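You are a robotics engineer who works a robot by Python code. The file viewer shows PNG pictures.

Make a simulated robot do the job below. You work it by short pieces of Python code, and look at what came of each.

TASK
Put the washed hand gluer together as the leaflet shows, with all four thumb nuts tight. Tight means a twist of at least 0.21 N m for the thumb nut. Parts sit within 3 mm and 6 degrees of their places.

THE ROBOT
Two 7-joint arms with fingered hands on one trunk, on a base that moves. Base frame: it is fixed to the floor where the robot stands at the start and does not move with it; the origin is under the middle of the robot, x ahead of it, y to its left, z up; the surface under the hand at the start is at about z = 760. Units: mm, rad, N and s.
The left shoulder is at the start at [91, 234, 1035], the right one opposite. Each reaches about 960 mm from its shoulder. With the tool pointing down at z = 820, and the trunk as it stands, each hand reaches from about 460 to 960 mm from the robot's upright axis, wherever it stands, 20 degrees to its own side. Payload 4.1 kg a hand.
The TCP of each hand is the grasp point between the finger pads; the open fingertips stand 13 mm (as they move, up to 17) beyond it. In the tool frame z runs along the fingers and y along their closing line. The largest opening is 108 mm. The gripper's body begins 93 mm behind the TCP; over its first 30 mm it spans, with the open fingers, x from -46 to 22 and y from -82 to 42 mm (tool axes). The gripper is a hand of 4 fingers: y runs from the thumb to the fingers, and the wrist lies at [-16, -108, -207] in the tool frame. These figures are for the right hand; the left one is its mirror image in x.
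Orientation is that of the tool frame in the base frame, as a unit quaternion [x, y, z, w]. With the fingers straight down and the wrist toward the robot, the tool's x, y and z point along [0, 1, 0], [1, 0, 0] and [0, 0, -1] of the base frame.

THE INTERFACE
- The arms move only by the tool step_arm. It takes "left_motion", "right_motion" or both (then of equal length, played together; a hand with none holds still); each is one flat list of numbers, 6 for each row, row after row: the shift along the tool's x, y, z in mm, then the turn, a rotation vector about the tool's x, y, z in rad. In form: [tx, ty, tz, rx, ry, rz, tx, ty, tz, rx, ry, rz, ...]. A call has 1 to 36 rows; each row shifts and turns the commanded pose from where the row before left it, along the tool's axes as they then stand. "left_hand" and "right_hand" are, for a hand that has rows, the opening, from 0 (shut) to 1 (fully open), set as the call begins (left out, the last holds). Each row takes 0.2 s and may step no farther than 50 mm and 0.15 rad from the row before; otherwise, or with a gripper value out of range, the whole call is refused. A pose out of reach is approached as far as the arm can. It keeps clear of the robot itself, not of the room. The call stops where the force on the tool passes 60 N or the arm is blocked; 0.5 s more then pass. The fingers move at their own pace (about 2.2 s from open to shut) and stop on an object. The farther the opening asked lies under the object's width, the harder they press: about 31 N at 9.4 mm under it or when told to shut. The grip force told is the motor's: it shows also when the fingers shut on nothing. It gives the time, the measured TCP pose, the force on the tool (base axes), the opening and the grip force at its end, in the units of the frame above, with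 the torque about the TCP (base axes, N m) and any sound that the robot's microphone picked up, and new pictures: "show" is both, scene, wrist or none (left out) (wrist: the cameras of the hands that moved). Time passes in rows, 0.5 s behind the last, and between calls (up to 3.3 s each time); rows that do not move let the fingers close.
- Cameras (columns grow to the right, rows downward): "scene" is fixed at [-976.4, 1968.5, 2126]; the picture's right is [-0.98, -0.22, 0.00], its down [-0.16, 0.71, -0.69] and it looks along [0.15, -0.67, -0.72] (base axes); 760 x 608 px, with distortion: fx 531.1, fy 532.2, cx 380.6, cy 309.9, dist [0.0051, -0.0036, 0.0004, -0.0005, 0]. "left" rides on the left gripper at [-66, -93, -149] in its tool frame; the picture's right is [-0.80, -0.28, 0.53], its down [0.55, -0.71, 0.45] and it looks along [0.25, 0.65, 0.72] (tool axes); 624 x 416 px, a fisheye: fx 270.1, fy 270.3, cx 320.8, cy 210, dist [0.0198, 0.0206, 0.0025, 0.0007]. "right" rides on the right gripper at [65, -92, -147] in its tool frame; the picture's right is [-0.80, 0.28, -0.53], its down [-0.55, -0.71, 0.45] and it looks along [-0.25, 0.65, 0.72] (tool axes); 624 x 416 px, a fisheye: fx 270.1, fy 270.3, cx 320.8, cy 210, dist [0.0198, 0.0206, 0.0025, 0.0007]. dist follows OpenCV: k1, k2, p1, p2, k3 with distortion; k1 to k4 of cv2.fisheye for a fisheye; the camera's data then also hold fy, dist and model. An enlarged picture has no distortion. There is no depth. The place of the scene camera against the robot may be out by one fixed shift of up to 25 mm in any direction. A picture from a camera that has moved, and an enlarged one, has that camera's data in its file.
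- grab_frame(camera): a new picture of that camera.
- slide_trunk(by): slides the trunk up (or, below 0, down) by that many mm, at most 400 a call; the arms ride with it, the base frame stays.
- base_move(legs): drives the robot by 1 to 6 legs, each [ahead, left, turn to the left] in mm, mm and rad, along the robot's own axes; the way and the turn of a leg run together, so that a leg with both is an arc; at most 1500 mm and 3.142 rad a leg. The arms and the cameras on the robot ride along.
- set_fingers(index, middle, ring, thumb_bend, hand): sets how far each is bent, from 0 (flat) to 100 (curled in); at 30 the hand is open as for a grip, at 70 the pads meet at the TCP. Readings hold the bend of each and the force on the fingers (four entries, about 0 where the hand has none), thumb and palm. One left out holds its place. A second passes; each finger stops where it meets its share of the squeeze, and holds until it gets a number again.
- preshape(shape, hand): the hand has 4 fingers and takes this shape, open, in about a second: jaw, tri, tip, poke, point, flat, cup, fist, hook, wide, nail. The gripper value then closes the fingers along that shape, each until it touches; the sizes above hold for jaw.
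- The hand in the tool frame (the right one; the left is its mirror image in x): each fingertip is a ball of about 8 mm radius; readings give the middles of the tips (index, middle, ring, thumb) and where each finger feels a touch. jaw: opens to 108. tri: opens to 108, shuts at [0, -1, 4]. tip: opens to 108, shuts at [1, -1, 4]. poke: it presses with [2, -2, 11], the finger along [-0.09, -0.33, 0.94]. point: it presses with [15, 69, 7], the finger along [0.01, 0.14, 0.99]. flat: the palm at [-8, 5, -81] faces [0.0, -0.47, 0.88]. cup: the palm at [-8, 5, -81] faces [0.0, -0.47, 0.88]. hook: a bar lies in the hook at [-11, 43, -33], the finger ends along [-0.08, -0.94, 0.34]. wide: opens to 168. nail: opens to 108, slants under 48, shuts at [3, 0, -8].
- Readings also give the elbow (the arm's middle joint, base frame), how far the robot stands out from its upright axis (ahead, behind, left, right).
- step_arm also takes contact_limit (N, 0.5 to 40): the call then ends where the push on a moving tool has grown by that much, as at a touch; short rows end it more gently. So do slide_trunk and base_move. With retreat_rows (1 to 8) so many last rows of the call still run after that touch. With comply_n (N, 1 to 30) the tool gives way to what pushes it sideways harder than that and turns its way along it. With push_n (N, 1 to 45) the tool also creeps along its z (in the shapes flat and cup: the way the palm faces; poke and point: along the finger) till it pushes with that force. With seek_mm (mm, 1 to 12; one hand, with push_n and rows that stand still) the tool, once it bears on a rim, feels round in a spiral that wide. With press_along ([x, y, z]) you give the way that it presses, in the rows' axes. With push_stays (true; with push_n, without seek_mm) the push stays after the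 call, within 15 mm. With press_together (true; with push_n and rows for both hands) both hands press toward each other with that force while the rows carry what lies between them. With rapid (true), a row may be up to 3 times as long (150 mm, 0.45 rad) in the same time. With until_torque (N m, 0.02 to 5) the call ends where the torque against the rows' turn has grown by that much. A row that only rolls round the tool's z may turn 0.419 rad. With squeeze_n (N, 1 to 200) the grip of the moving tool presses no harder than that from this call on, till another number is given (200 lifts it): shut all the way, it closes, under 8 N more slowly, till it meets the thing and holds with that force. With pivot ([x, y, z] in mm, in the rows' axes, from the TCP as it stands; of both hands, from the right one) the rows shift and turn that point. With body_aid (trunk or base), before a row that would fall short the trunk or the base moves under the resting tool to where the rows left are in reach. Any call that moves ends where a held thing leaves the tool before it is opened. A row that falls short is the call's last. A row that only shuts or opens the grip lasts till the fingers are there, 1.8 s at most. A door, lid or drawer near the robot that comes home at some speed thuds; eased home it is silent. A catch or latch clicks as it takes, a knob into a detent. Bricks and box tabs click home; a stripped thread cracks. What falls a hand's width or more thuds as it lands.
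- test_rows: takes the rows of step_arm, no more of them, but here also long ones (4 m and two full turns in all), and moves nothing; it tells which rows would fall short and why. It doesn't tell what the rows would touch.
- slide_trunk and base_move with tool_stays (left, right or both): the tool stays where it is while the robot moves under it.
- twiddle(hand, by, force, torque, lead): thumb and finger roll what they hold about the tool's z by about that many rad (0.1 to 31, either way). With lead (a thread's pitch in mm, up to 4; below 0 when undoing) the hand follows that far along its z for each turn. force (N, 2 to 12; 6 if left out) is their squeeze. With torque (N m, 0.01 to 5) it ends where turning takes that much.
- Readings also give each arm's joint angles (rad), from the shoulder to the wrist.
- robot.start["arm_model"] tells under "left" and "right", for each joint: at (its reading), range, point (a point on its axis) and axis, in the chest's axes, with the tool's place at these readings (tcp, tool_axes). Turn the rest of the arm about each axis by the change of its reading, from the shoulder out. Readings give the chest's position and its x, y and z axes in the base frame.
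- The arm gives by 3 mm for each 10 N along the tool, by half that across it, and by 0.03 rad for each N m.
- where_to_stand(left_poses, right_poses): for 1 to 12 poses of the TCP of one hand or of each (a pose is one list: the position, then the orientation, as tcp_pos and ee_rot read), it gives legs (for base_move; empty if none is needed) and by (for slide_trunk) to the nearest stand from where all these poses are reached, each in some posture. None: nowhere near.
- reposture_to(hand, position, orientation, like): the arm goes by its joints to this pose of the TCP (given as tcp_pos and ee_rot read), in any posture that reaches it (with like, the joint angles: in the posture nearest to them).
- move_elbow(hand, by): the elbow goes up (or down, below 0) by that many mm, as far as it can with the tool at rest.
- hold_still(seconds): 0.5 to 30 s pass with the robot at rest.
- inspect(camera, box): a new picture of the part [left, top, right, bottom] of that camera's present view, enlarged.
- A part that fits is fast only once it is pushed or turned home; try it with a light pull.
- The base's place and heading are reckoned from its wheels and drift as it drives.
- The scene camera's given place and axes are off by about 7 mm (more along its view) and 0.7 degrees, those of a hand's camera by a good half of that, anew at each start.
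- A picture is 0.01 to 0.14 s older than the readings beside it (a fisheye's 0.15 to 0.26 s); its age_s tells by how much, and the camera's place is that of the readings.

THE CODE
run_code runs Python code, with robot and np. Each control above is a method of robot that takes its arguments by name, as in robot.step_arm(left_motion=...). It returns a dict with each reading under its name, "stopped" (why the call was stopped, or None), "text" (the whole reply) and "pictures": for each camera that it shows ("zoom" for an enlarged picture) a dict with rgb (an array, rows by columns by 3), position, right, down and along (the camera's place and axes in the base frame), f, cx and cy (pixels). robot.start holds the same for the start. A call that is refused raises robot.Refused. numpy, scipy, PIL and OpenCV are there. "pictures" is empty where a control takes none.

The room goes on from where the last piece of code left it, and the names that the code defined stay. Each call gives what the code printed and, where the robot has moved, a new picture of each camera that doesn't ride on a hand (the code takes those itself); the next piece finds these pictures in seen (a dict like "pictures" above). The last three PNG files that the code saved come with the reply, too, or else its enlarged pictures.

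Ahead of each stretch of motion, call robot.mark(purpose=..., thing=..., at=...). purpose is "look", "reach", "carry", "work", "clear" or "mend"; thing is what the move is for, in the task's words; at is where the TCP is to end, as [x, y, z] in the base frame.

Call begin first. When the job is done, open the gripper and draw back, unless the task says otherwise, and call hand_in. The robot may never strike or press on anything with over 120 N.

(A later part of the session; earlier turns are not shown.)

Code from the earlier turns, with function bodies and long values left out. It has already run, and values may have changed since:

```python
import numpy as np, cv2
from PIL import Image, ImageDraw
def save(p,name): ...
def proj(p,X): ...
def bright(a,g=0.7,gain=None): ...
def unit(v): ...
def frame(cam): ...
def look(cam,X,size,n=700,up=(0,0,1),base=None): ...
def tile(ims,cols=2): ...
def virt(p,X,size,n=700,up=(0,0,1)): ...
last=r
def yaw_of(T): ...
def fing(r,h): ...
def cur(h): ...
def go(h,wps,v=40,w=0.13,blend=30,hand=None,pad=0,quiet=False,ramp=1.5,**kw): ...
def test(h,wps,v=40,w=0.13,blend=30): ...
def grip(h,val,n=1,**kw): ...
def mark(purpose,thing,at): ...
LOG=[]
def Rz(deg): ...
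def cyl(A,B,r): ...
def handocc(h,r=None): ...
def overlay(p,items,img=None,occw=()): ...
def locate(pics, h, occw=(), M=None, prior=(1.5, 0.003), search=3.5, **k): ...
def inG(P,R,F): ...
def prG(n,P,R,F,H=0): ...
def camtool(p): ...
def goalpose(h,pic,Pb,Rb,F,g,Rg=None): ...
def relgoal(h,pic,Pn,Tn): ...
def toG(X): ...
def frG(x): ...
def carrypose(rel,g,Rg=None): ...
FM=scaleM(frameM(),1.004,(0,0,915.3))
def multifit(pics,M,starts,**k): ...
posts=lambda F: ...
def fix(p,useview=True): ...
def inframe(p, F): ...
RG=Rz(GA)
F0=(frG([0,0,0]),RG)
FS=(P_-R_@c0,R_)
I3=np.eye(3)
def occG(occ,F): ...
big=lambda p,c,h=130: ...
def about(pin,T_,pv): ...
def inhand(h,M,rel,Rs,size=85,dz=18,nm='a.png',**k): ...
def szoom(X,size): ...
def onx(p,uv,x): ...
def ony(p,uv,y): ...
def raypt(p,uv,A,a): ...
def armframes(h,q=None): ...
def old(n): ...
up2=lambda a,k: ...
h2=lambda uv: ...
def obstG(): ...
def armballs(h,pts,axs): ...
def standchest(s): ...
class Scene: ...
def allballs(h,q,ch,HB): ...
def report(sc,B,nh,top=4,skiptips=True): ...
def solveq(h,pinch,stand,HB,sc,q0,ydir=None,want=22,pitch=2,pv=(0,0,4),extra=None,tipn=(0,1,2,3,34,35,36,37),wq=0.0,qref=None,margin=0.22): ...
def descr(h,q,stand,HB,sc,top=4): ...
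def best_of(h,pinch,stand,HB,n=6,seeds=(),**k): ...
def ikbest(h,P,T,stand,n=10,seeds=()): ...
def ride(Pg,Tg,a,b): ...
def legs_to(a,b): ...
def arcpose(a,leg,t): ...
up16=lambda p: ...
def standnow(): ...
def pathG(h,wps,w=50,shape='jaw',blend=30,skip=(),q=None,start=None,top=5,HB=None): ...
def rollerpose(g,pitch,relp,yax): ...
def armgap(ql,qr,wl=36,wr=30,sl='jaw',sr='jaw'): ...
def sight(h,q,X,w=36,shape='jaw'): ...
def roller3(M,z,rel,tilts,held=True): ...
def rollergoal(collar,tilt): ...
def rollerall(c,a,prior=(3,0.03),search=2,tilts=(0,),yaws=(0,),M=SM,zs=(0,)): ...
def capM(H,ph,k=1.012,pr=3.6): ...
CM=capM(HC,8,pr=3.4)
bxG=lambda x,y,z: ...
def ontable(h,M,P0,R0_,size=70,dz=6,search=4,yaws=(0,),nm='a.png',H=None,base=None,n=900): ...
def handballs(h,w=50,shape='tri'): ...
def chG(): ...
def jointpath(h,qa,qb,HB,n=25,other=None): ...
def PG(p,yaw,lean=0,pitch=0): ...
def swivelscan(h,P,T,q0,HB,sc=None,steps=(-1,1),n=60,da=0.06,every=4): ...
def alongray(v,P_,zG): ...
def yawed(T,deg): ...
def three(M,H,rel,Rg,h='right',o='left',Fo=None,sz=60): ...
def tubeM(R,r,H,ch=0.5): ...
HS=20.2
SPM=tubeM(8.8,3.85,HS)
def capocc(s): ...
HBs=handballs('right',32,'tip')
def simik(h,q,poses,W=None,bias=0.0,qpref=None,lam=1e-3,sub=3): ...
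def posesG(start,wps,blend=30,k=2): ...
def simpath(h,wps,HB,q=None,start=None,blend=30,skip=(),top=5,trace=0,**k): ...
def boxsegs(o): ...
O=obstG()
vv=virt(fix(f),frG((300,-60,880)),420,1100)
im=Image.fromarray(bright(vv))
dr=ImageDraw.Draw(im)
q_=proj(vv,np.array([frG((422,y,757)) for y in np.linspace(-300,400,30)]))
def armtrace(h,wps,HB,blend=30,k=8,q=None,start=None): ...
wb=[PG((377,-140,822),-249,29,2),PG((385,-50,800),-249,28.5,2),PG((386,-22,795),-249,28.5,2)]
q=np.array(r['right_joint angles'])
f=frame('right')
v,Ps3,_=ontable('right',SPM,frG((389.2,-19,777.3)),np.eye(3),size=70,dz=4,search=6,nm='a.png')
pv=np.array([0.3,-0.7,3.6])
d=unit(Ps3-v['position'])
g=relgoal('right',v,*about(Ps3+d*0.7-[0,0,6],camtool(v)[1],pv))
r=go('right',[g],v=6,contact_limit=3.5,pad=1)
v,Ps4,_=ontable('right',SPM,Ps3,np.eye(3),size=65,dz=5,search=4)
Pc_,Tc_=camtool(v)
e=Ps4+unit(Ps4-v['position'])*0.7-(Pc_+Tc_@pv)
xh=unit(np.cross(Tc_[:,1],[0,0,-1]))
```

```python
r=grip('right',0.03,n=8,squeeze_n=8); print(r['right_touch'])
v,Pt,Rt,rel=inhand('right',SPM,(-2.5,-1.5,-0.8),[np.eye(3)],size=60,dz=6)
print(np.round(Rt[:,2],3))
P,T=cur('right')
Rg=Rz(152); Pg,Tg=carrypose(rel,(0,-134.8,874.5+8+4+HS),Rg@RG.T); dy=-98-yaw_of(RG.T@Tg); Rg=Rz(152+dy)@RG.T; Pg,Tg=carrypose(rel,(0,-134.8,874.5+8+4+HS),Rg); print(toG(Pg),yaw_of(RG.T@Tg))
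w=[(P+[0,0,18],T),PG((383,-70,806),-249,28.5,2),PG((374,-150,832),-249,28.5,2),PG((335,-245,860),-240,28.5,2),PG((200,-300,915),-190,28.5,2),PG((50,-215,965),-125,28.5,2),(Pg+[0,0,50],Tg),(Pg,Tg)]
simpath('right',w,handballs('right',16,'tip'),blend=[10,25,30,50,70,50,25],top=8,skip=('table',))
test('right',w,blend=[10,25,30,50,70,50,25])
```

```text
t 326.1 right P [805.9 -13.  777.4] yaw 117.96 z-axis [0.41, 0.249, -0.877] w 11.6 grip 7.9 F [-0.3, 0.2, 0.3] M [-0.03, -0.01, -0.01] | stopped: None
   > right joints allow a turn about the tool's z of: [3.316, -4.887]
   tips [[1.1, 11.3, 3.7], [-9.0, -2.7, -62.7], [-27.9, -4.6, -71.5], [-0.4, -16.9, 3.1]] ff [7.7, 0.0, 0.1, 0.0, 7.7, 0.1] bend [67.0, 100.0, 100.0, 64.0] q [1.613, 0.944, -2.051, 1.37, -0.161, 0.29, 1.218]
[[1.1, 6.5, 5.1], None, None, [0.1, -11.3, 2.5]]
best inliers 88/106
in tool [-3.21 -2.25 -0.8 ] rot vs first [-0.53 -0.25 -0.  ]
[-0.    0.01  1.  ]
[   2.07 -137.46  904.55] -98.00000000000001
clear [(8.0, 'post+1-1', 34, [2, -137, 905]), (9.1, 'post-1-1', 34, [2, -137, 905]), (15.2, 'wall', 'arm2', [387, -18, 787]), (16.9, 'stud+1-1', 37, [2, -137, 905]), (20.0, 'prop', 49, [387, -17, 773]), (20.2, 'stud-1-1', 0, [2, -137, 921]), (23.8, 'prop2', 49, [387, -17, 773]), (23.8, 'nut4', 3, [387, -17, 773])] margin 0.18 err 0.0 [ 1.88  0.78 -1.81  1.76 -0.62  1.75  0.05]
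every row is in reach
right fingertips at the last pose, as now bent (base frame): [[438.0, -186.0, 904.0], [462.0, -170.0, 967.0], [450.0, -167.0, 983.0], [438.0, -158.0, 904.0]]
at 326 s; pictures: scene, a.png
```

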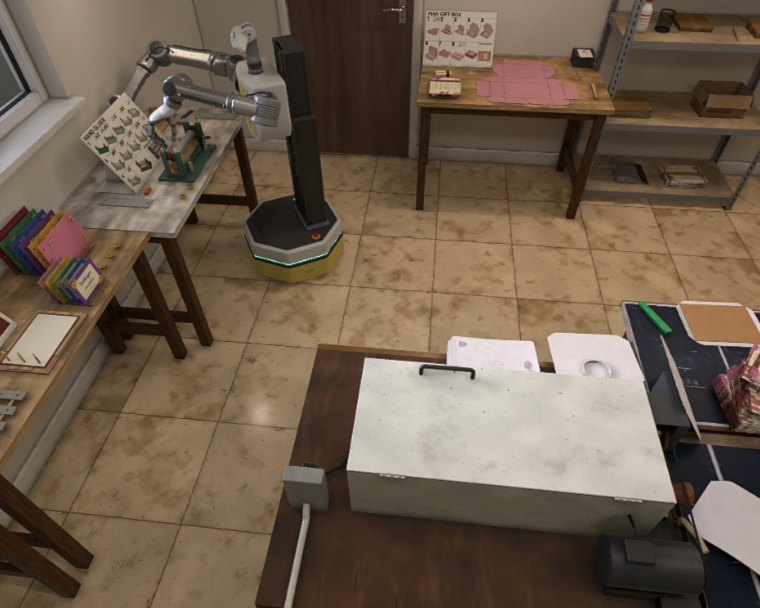

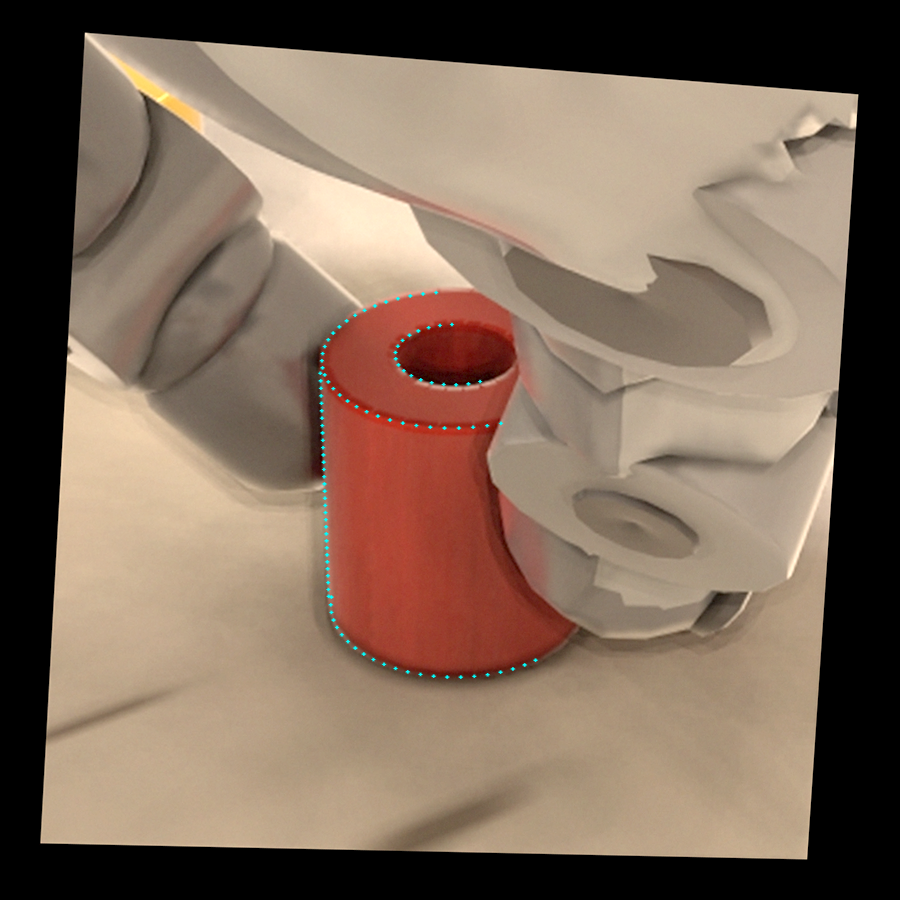

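```python
mark('carry','second red spring',frG((0,-134.8,892)))
r=go('right',w,v=30,w=0.14,blend=[10,25,30,50,70,50,25],pad=1,ramp=2.5); fing(r,'right')
def twoS(M,H,rel,h='right',sz=60,extra=(),ts=(-2,-1,0,1,2,3),prior=(2,0.03)):
    P,T=cur(h); vb=look(h,P+T@rel[0]-[0,0,H/2+3],sz,900); vw=look(h,P+T@rel[0]+[0,0,-60],150,900); P,T=camtool(vb)
    Pb,Rb=P+T@rel[0],T@rel[1]
    F=locate([vw,vb],h,occw=[cyl(Pb,Pb-Rb[:,2]*H,11)]+list(extra))
    p0,r0=inG(Pb,Rb,F); vbG=inframe(vb,F); sG=inframe(szoom(frG(p0-[0,0,H/2]),120),FS); oc=occG(handocc(h),F0)+posts((np.zeros(3),I3)); d=unit(p0-vbG['position'])
    p1,r1=multifit([vbG],M,[(p0,r0)],prior=prior,search=2,depth=1,occw=oc); prG('hand',frG(p1),RG@r1,F0,H)
    p2,r2=multifit([vbG,sG],M,[(p1+d*t,r1) for t in ts],prior=prior,search=0,occw=oc); prG('fit',frG(p2),RG@r2,F0,H)
    c=np.clip(proj(sG,p2-[0,0,H/2])[0],150,[610,457])
    save(tile([overlay(vbG,[(FM,np.zeros(3),I3),(M,p2,r2)],occw=oc[:-4]),big(overlay(sG,[(FM,np.zeros(3),I3),(M,p2,r2)],occw=oc[:-4]),c,150)]),'a.png')
    return vb,F[0]+F[1]@p2,F[1]@r2,F
vb,Pb,Rb,F=twoS(SPM,HS,rel)
```

```text
t 333.0 right P [ 434.4 -174.5  908.4] yaw -91.79 z-axis [-0.485, -0.024, -0.874] w 11.5 grip 7.7 F [-0.6, -0.2, 0.1] M [0.02, 0.01, -0.01] | stopped: None
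   > right joints allow a turn about the tool's z of: [3.142, -3.316]
   rows 32 err [-1.97 -0.99 -0.68] [-0.6  1.3  1.2]
   tips [[1.2, 12.3, 5.5], [-9.5, -1.7, -63.4], [-26.6, -4.8, -70.8], [0.4, -16.2, 3.5]] ff [7.6, 0.0, 0.0, 0.0, 7.7, 0.0] bend [66.0, 100.0, 100.0, 64.0] q [1.887, 0.785, -1.819, 1.77, -0.614, 1.742, 0.049]
frame shift [ 1.8  -1.33  0.7 ] sd [0.25 0.18 0.24] turn deg [-0.21  0.22 -0.2 ] sd [0.09 0.08 0.09] inl 350/740
best inliers 69/84
hand in G [  -2.78 -133.38  907.01] foot [  -2.47 -133.01  886.81] rotvec deg [ -0.68  -1.67 143.99]
best inliers 162/212
fit in G [  -3.37 -133.76  906.51] foot [  -3.13 -133.4   886.31] rotvec deg [ -0.43  -1.57 144.  ]
at 333 s; pictures: scene, a.png
```

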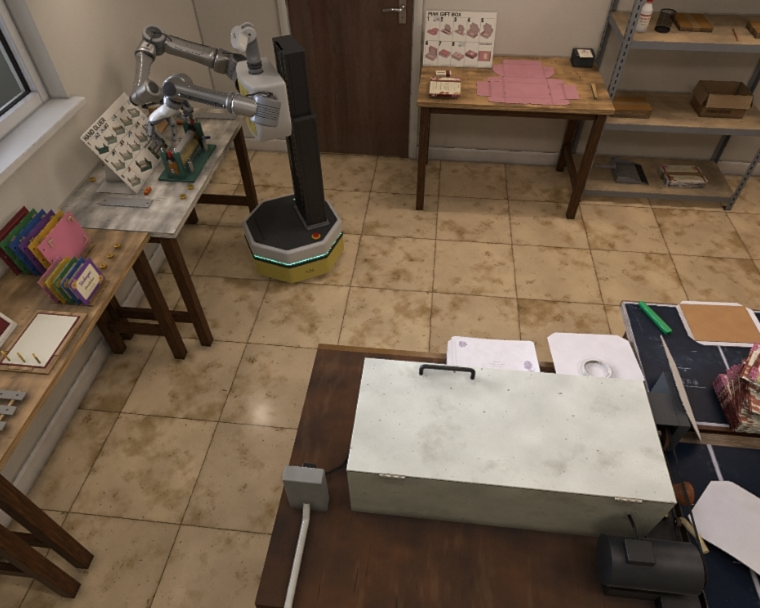

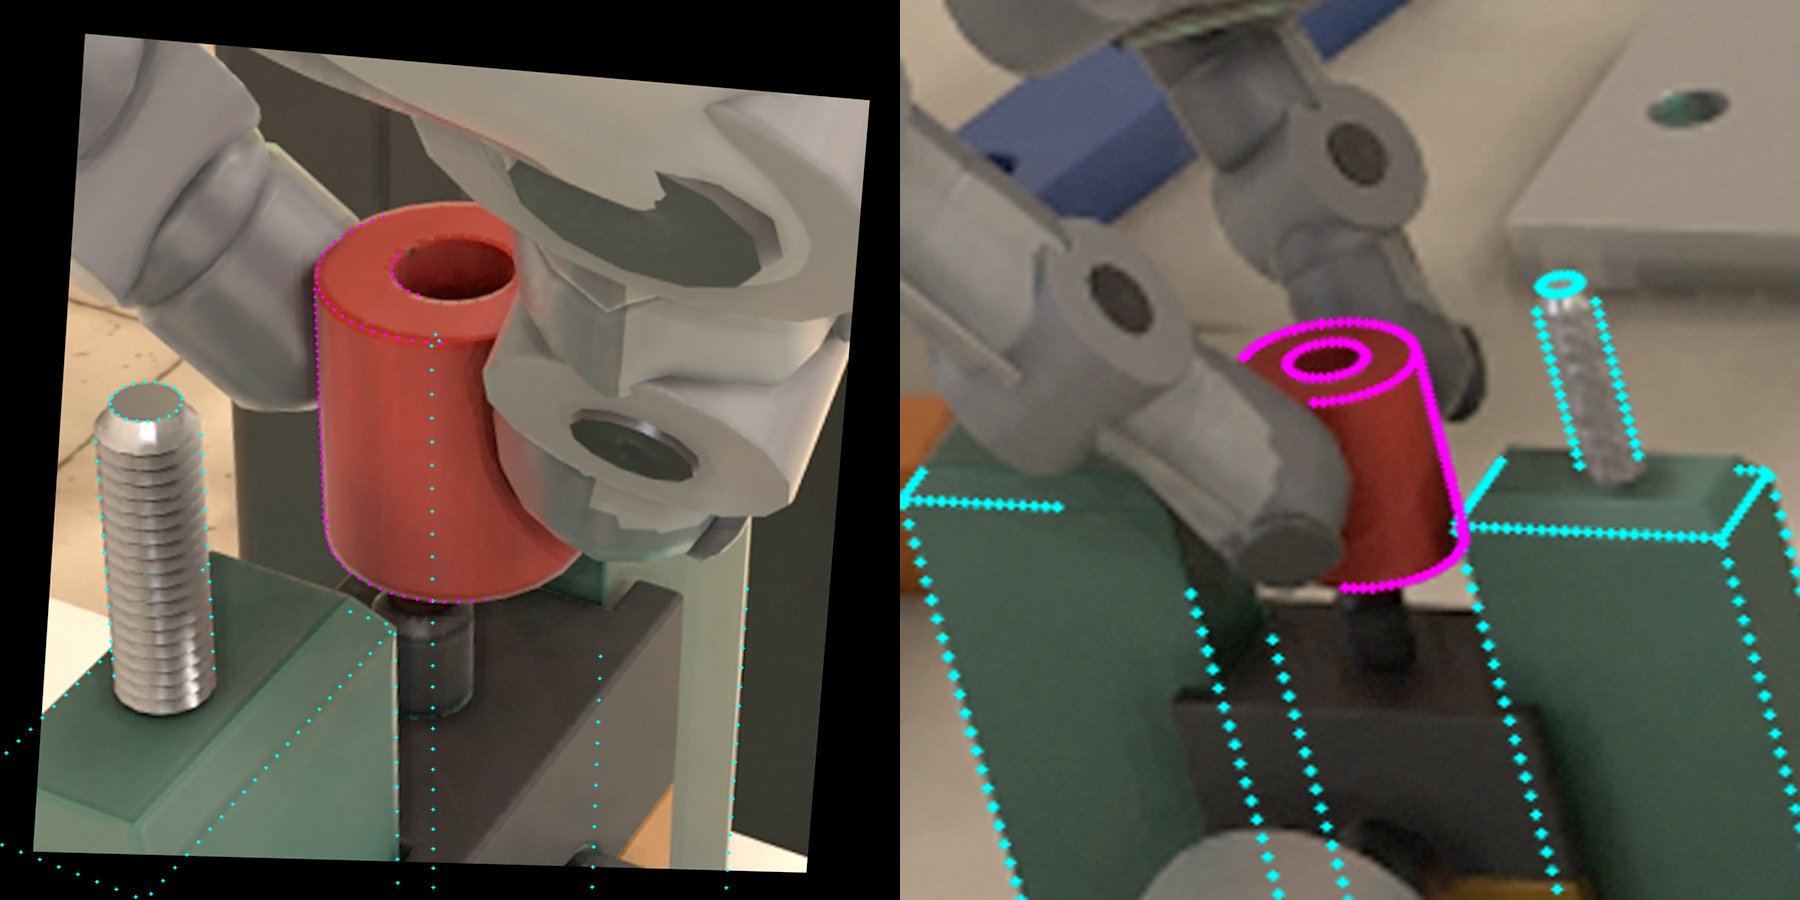

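```python
vbG=inframe(vb,F); p2,r2=inG(Pb,Rb,F); oc=occG(handocc('right'),F0)+posts((np.zeros(3),I3))+[cyl(p2,p2-[0,0,HS],9)]
sG=inframe(szoom(frG((0,-134.8,875)),120),FS)
pc,rc=multifit([vbG,sG],CM,[(np.array([0,-134.8,874.3+t]),I3) for t in (-1,0,1)],prior=(0.5,0.01),search=0,occw=oc); print('cap',pc)
vt=look('right',F[0]+F[1]@[29.8,-134.8,905],32,900); save(bright(vt),'b.png')
Pc_,Tc_=camtool(vb); rel=(Tc_.T@(Pb-Pc_),Tc_.T@Rb); print(rel[0])
Rg=Rz(np.degrees(np.arctan2(r2[1,0],r2[0,0])))
g=goalpose('right',vb,Pb,Rb,F,(pc[0],pc[1],pc[2]+8+1.8+HS),Rg)
r=go('right',[g],v=4,ramp=1,pad=1)
vb,Pb,Rb,F=twoS(SPM,HS,rel)
```

```text
best inliers 185/365
cap [  -0.54 -134.51  874.2 ]
[-3.16 -1.51 -0.76]
t 334.2 right P [ 440.3 -174.9  906.1] yaw -91.95 z-axis [-0.489, -0.034, -0.872] w 11.6 grip 7.7 F [0.6, 1.0, 0.2] M [0.04, 0.0, 0.0] | stopped: None
   > right joints allow a turn about the tool's z of: [3.142, -3.316]
   rows 3 err [ 3.02  0.06 -0.  ] [ 6.1 -5.4 -2.9]
frame shift [ 2.79 -1.82  0.49] sd [0.23 0.17 0.22] turn deg [-0.24  0.13 -0.07] sd [0.09 0.09 0.08] inl 353/765
best inliers 42/53
hand in G [   0.06 -134.59  905.39] foot [   0.24 -134.41  885.2 ] rotvec deg [ -0.42  -0.82 144.05]
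best inliers 139/192
fit in G [   0.12 -134.66  904.63] foot [  -0.   -134.49  884.43] rotvec deg [  0.64  -0.46 144.05]
at 334 s; pictures: scene, b.png, a.png
```

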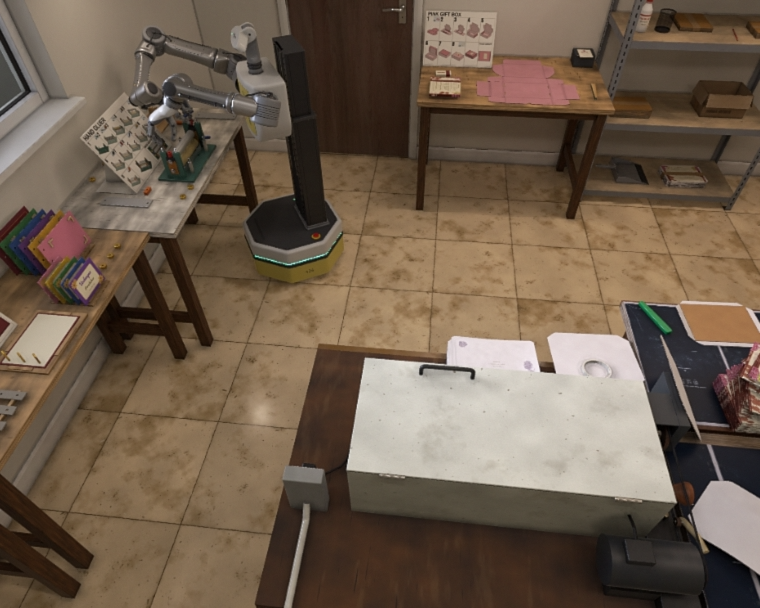

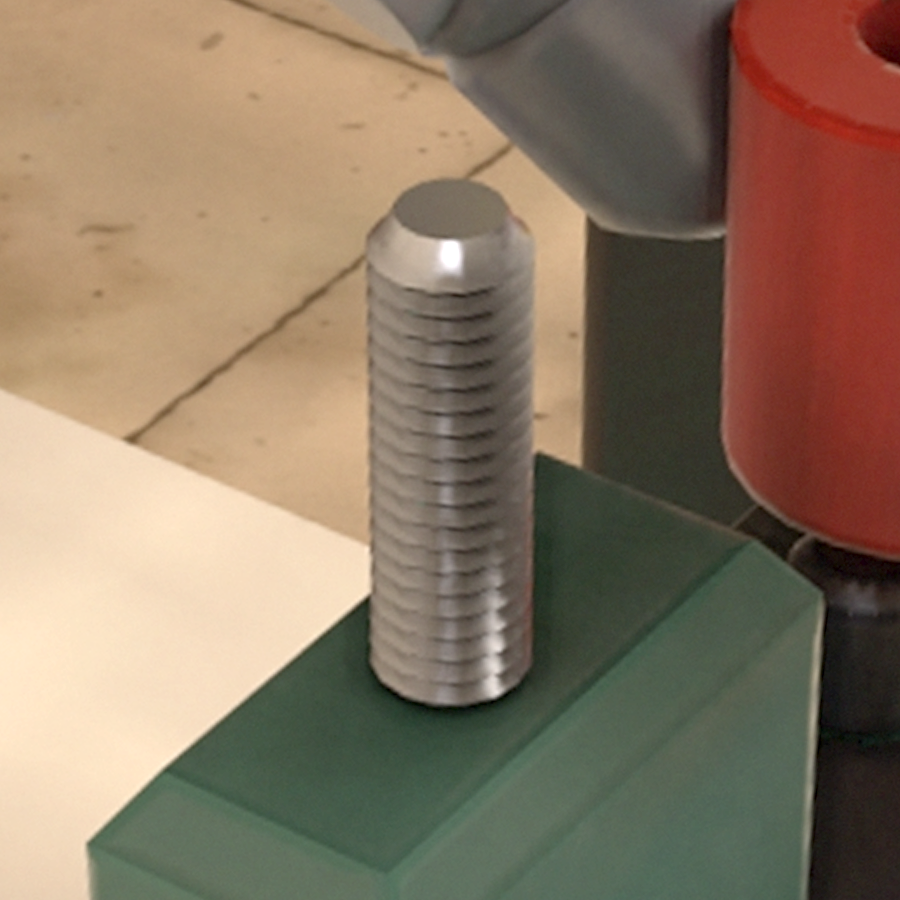

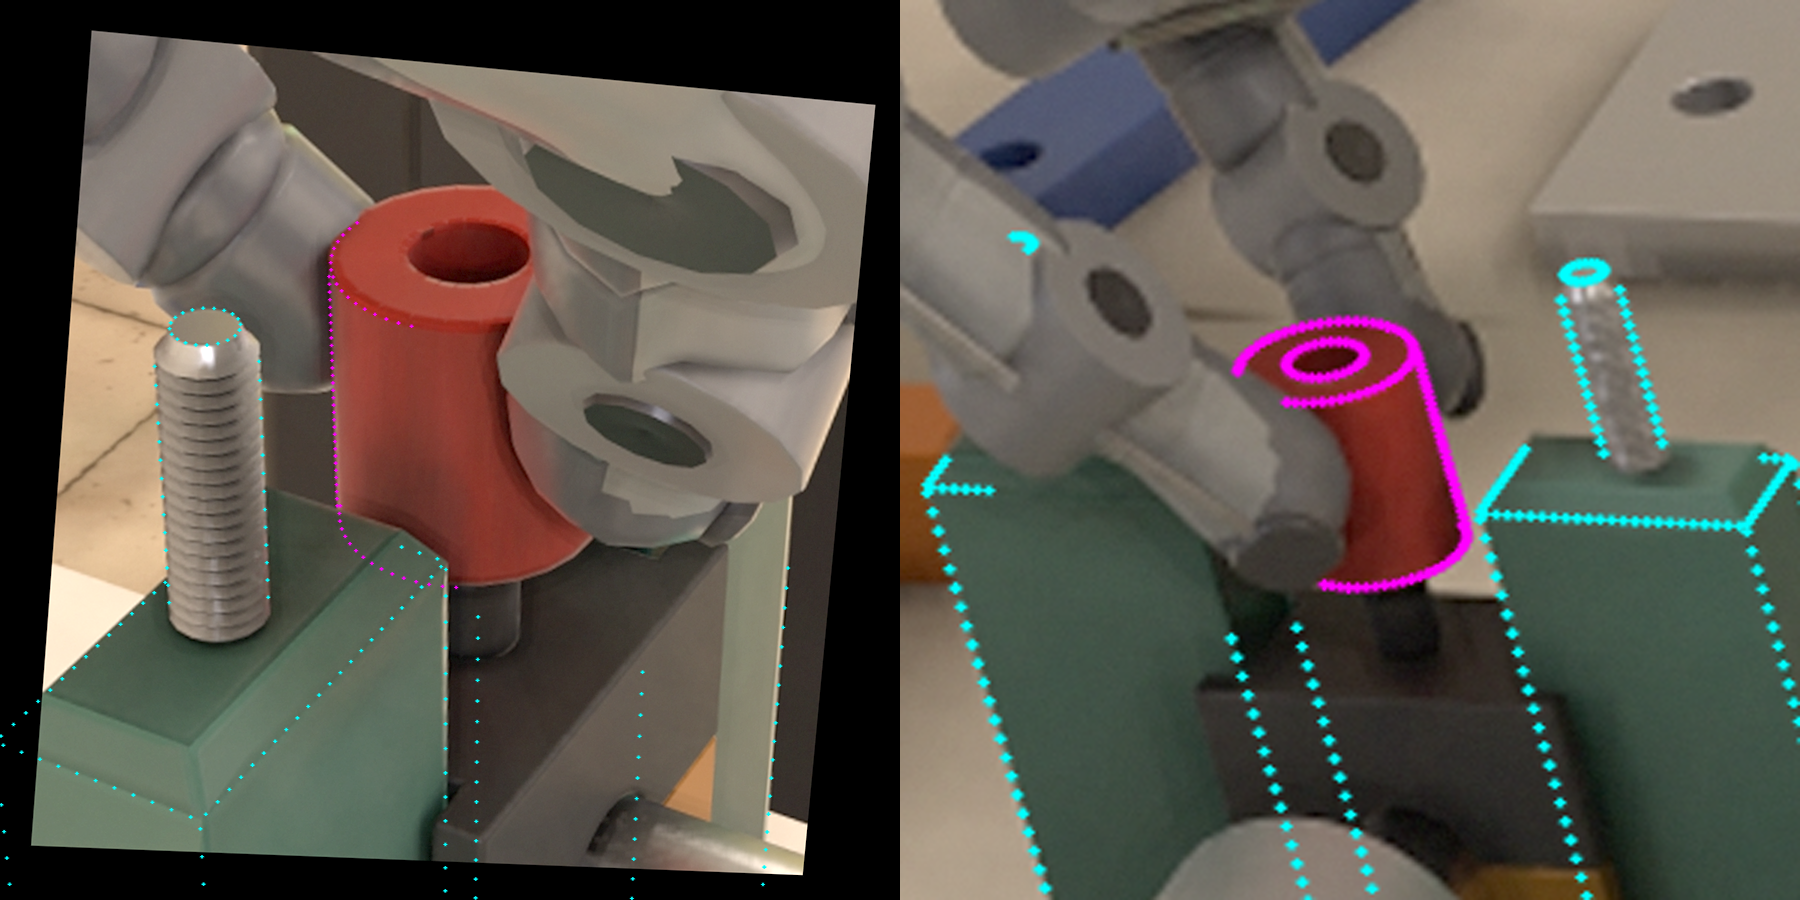

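```python
P,T=cur('right'); d=RG@np.array([-0.4,0,0])
r=go('right',[(P+d-[0,0,1.5],T),(P+d-[0,0,11.5],T)],v=2.5,blend=1,ramp=1,contact_limit=3,pad=1); fing(r,'right')
Pc_,Tc_=camtool(vb); rel=(Tc_.T@(Pb-Pc_),Tc_.T@Rb)
vb,Pb,Rb,F=twoS(SPM,HS,rel)
```

```text
t 336.1 right P [ 438.  -174.8  895.8] yaw -91.72 z-axis [-0.49, -0.035, -0.871] w 11.7 grip 8.0 F [-0.7, 0.1, 1.9] M [-0.06, -0.02, 0.01] | stopped: None
   > right joints allow a turn about the tool's z of: [3.142, -3.316]
   rows 7 err [-1.9   0.15  1.2 ] [1.1 2.  3.8]
   tips [[1.2, 12.3, 5.5], [-9.5, -1.7, -63.4], [-26.6, -4.8, -70.8], [0.4, -16.2, 3.5]] ff [7.8, 0.1, 0.0, 0.0, 8.1, 0.0] bend [66.0, 100.0, 100.0, 64.0] q [1.861, 0.777, -1.827, 1.761, -0.63, 1.738, 0.042]
frame shift [ 3.08 -0.99 -0.18] sd [0.2  0.15 0.19] turn deg [-0.2   0.1  -0.14] sd [0.08 0.08 0.07] inl 341/760
best inliers 41/51
hand in G [  -1.14 -135.53  893.84] foot [  -1.39 -135.35  873.64] rotvec deg [  1.09  -0.36 144.06]
best inliers 122/184
fit in G [  -0.53 -135.1   894.06] foot [  -0.43 -134.86  873.87] rotvec deg [ -0.09  -0.98 144.05]
at 336 s; pictures: scene, a.png
```

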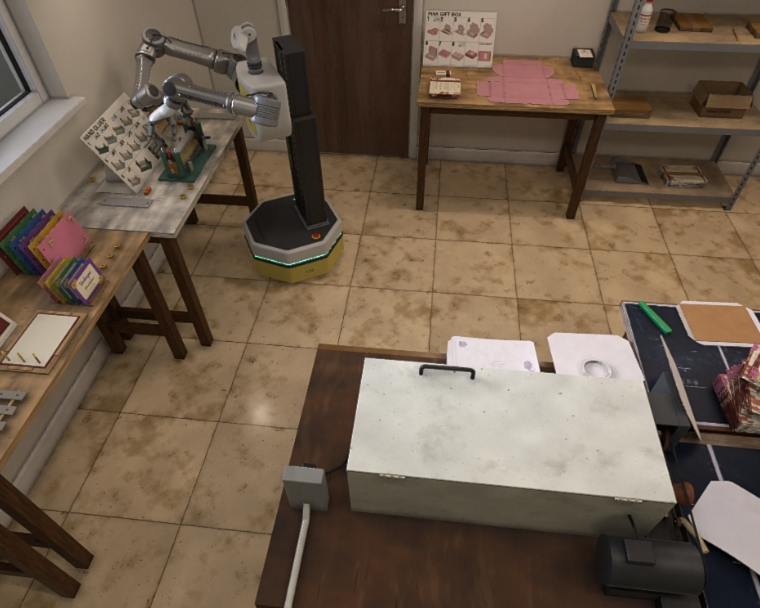

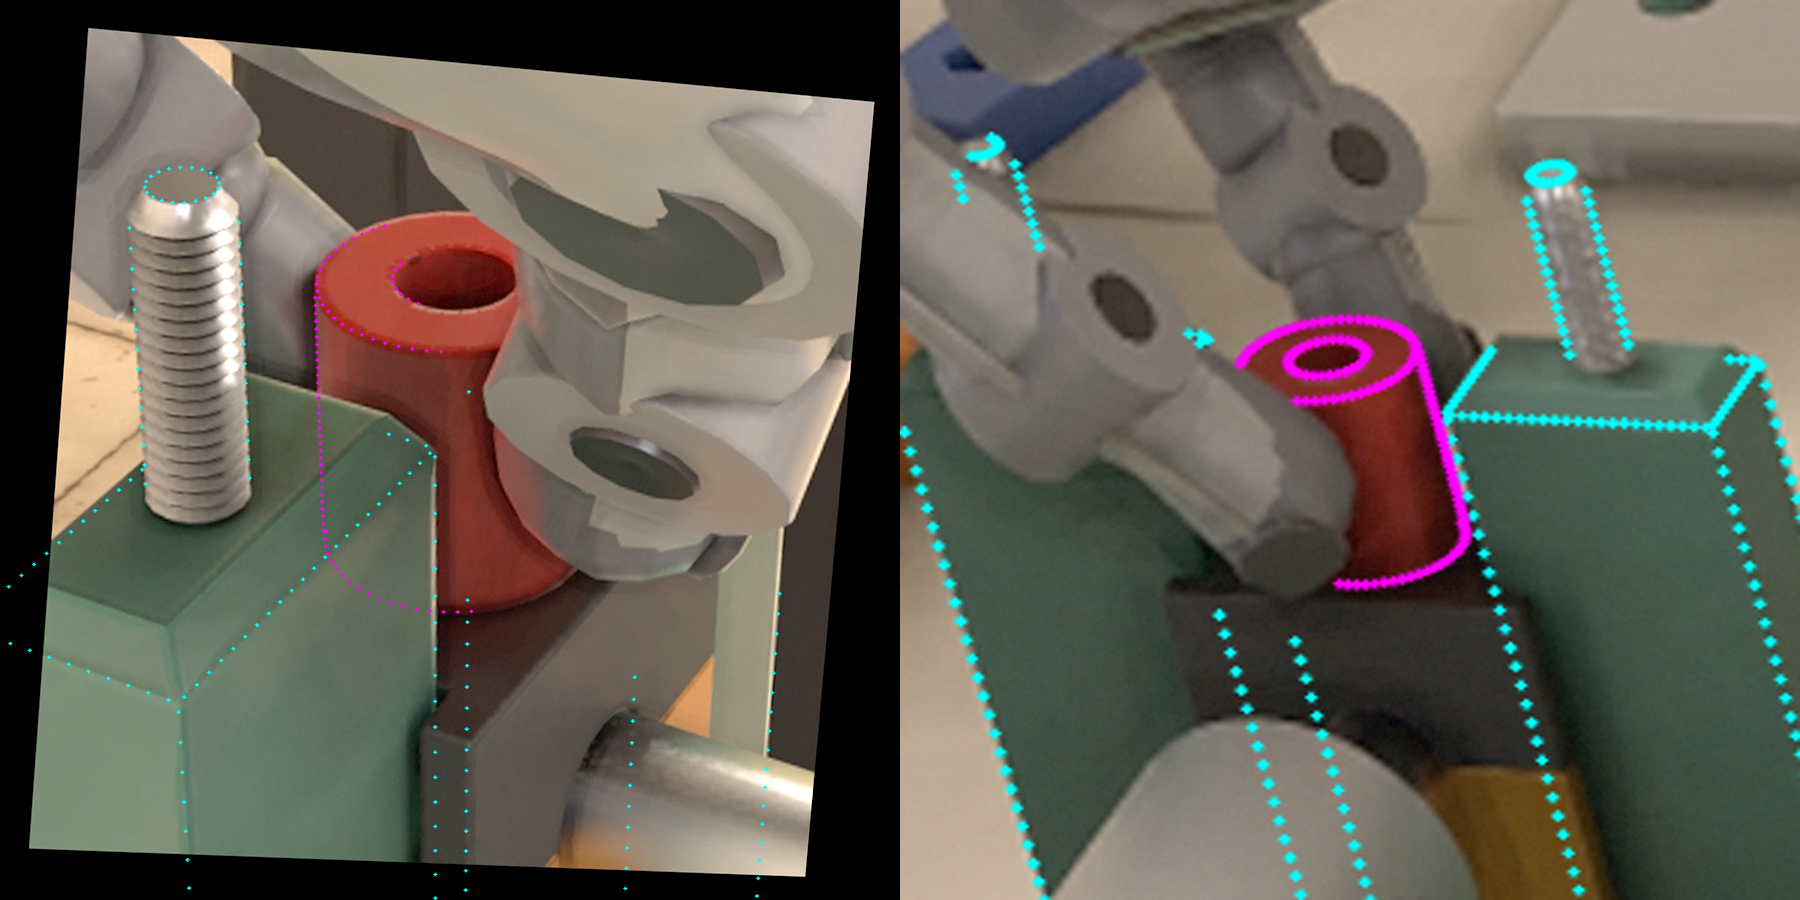

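```python
P,T=cur('right'); mark('clear','second red spring',P+[0,0,50])
r=grip('right',30/108,n=2)
u=unit(np.array([288.5-139.5,0,1022-758.]))
def leafpt(Y,s): return frG(np.array([139.5,Y,758.])+u*s)
ims=[]
for Y,s in ((190,110),(60,110),(-80,110),(190,40),(60,40),(-80,40)):
    ims.append(look('left',leafpt(Y,s+20),150,600))
save(tile([bright(x) for x in ims],3),'a.png')
save(bright(look('left',leafpt(60,150),460,1100)),'b.png')
```

```text
t 338.0 right P [ 437.8 -176.1  895.2] yaw -91.95 z-axis [-0.489, -0.034, -0.872] w 28.6 grip 0.1 F [0.1, 0.0, 0.0] M [0.0, 0.02, -0.02] | stopped: None
   > right joints allow a turn about the tool's z of: [3.142, -3.316]
   tips [[-0.2, 22.5, 5.0], [-9.3, -4.3, -49.6], [-26.6, -7.5, -60.6], [-1.2, -24.0, 2.7]] ff [0.0, 0.1, 0.0, 0.1, 0.0, 0.0] bend [58.0, 93.0, 95.0, 59.0] q [1.861, 0.775, -1.827, 1.763, -0.63, 1.737, 0.042]
at 338 s; pictures: scene, a.png, b.png
```

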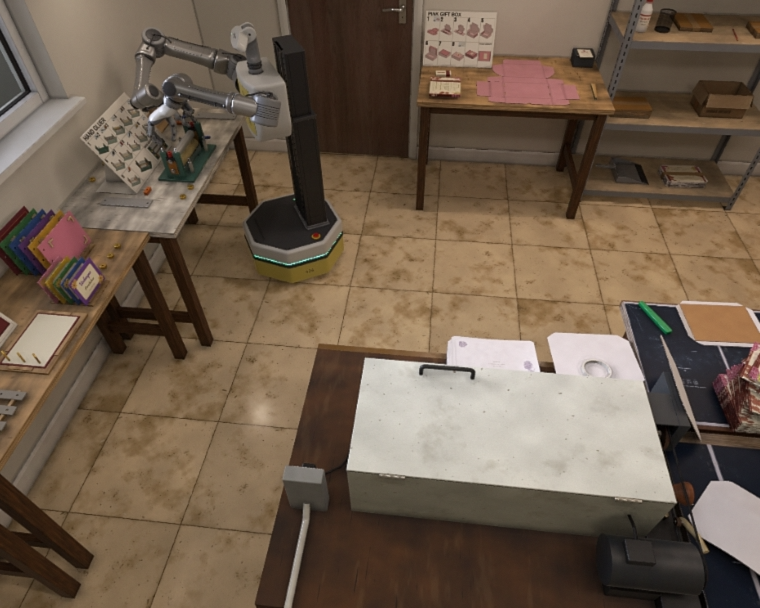

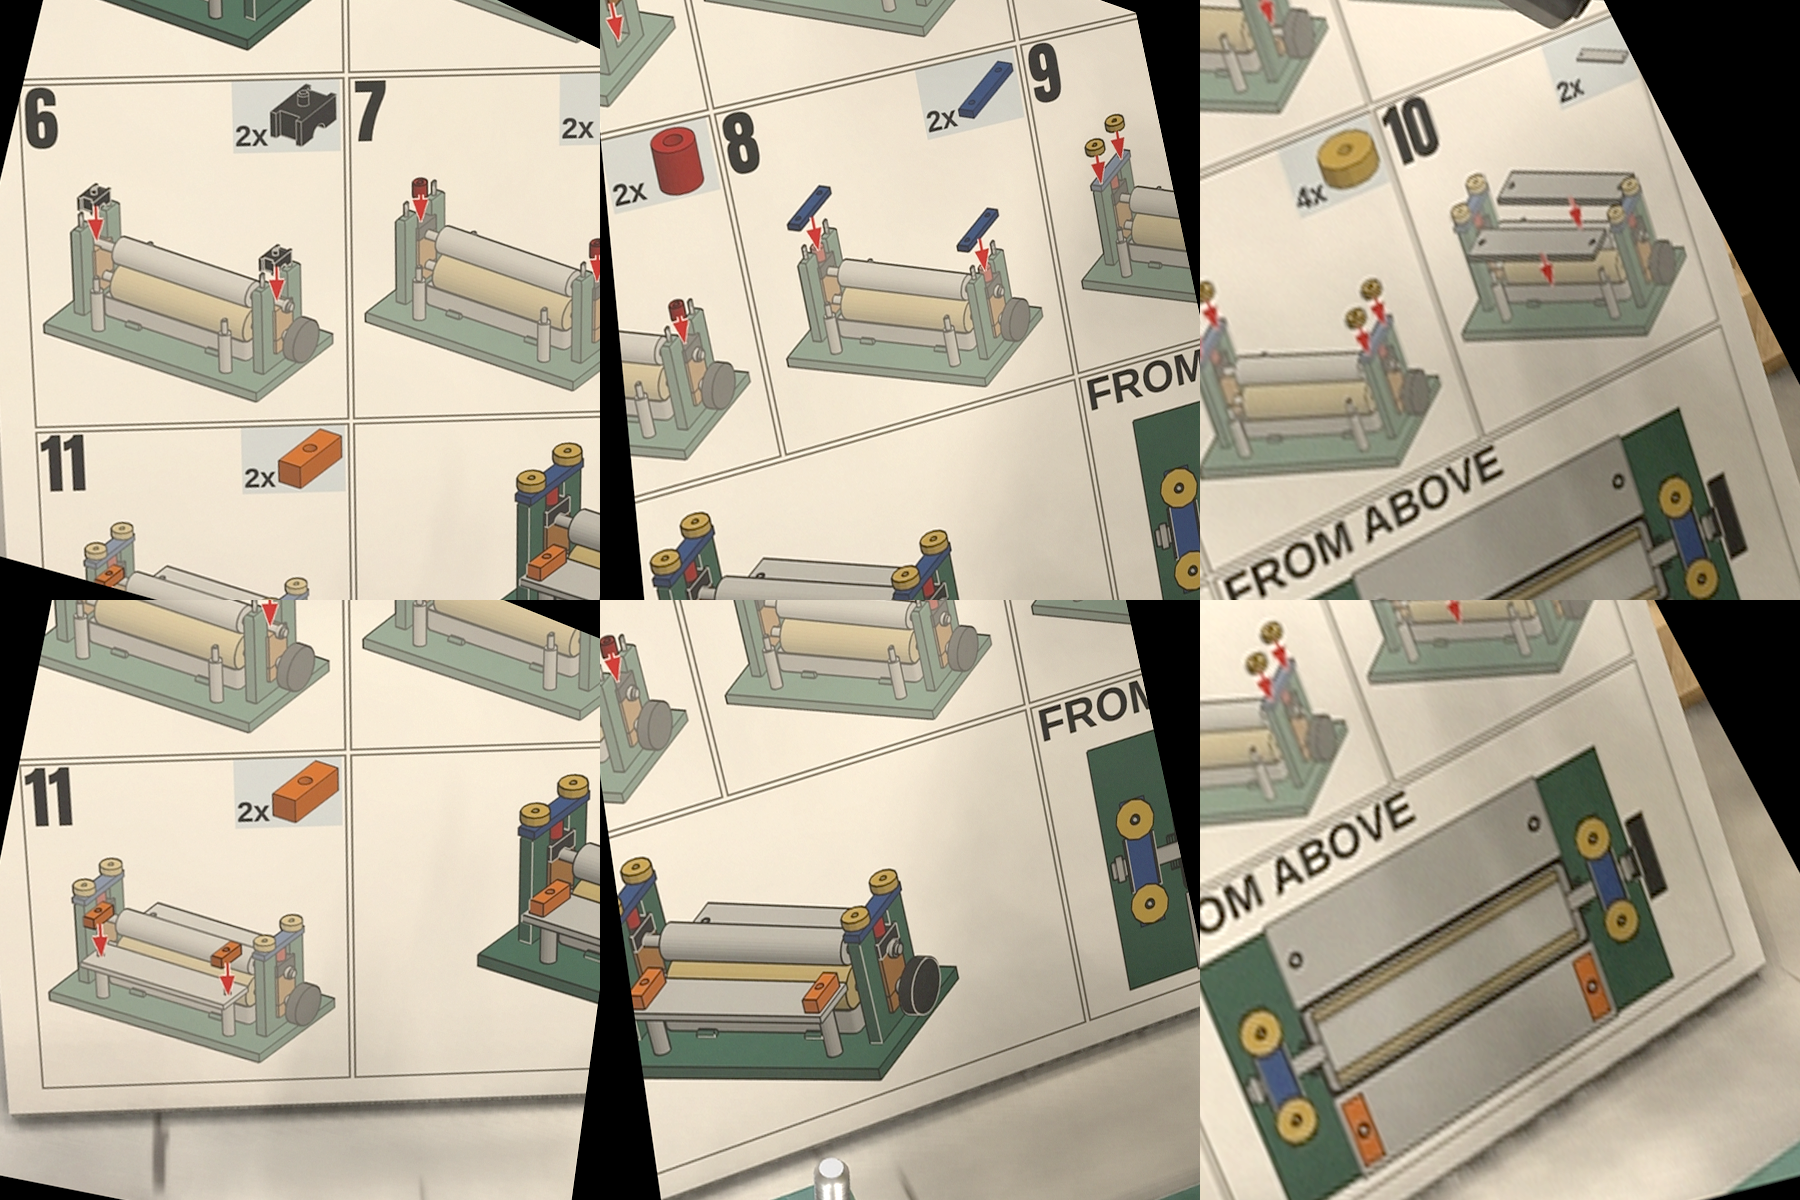

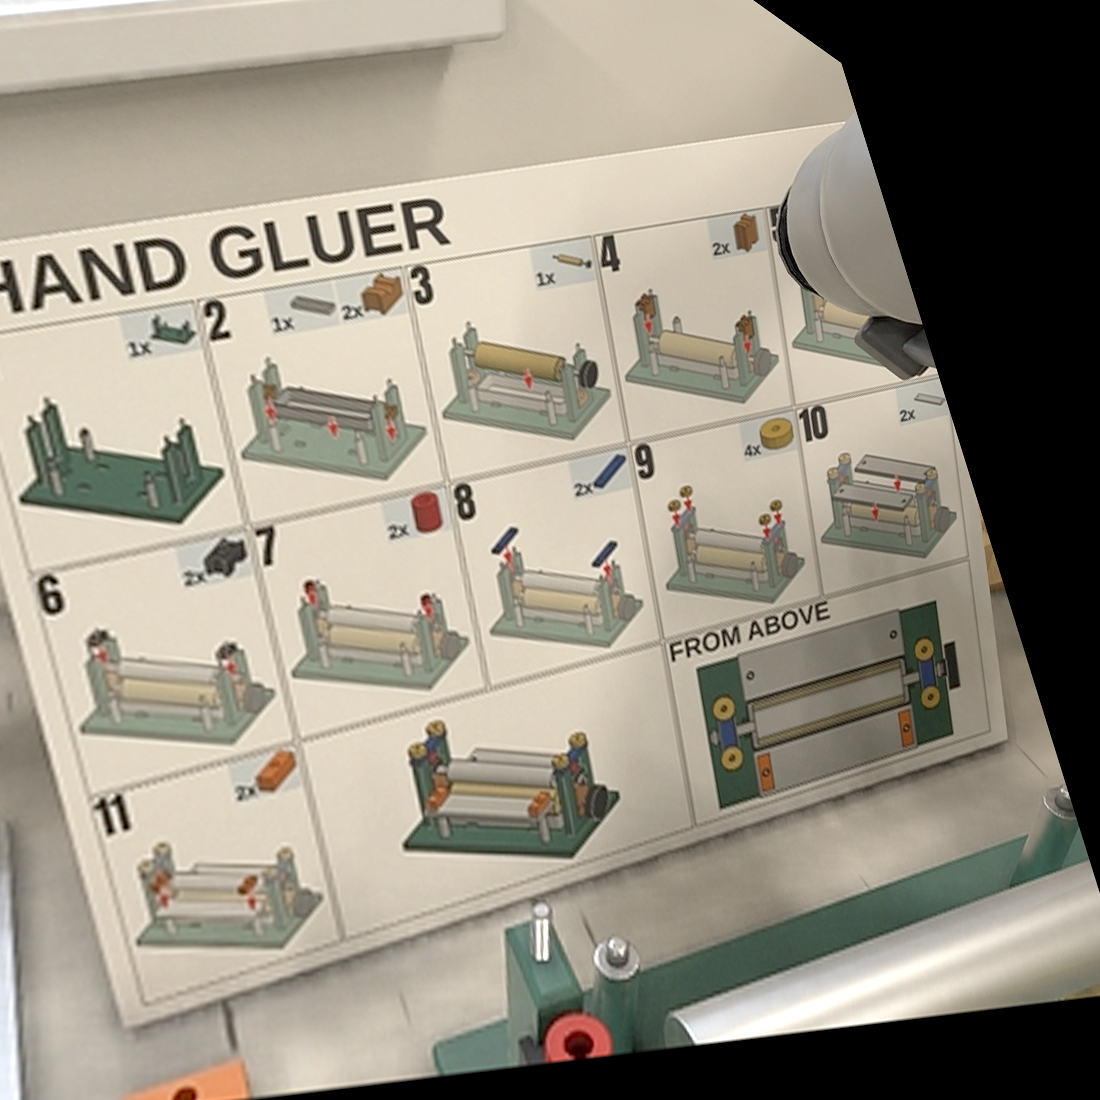

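```python
prev=None
for r_ in LOG:
    for h in ('left','right'):
        if r_.get(h+'_shape') in ('tri','nail') :
            s=(h,r_[h+'_shape'],round(r_[h+'_width']/3))
            if s!=prev: print(r_['t'],h,r_[h+'_shape'],r_[h+'_width'],r_[h+'_finger_force'],r_[h+'_fingertips'],r_[h+'_finger forces'][:5])
            prev=s
save(tile([bright(szoom(np.array(x),s_)) for x,s_ in (((463,-267,765),110),((648,-483,765),110),((487,-493,765),230),((643,-380,770),110))]),'a.png')
```

```text
2.9 left tri 105.5 0.0 [[-10.0, 61.1, 4.3], [10.3, 61.7, 4.3], [27.3, -7.8, -57.4], [7.1, -61.1, 2.4]] [0.1, 0.0, 0.0, 0.1, 0.0]
5.2 left tri 44.3 0.1 [[-8.9, 29.9, 4.1], [9.5, 29.4, 5.2], [26.5, -8.0, -59.3], [2.3, -31.1, 3.2]] [0.0, 0.0, 0.0, 0.0, 0.0]
at 338 s; pictures: a.png
```

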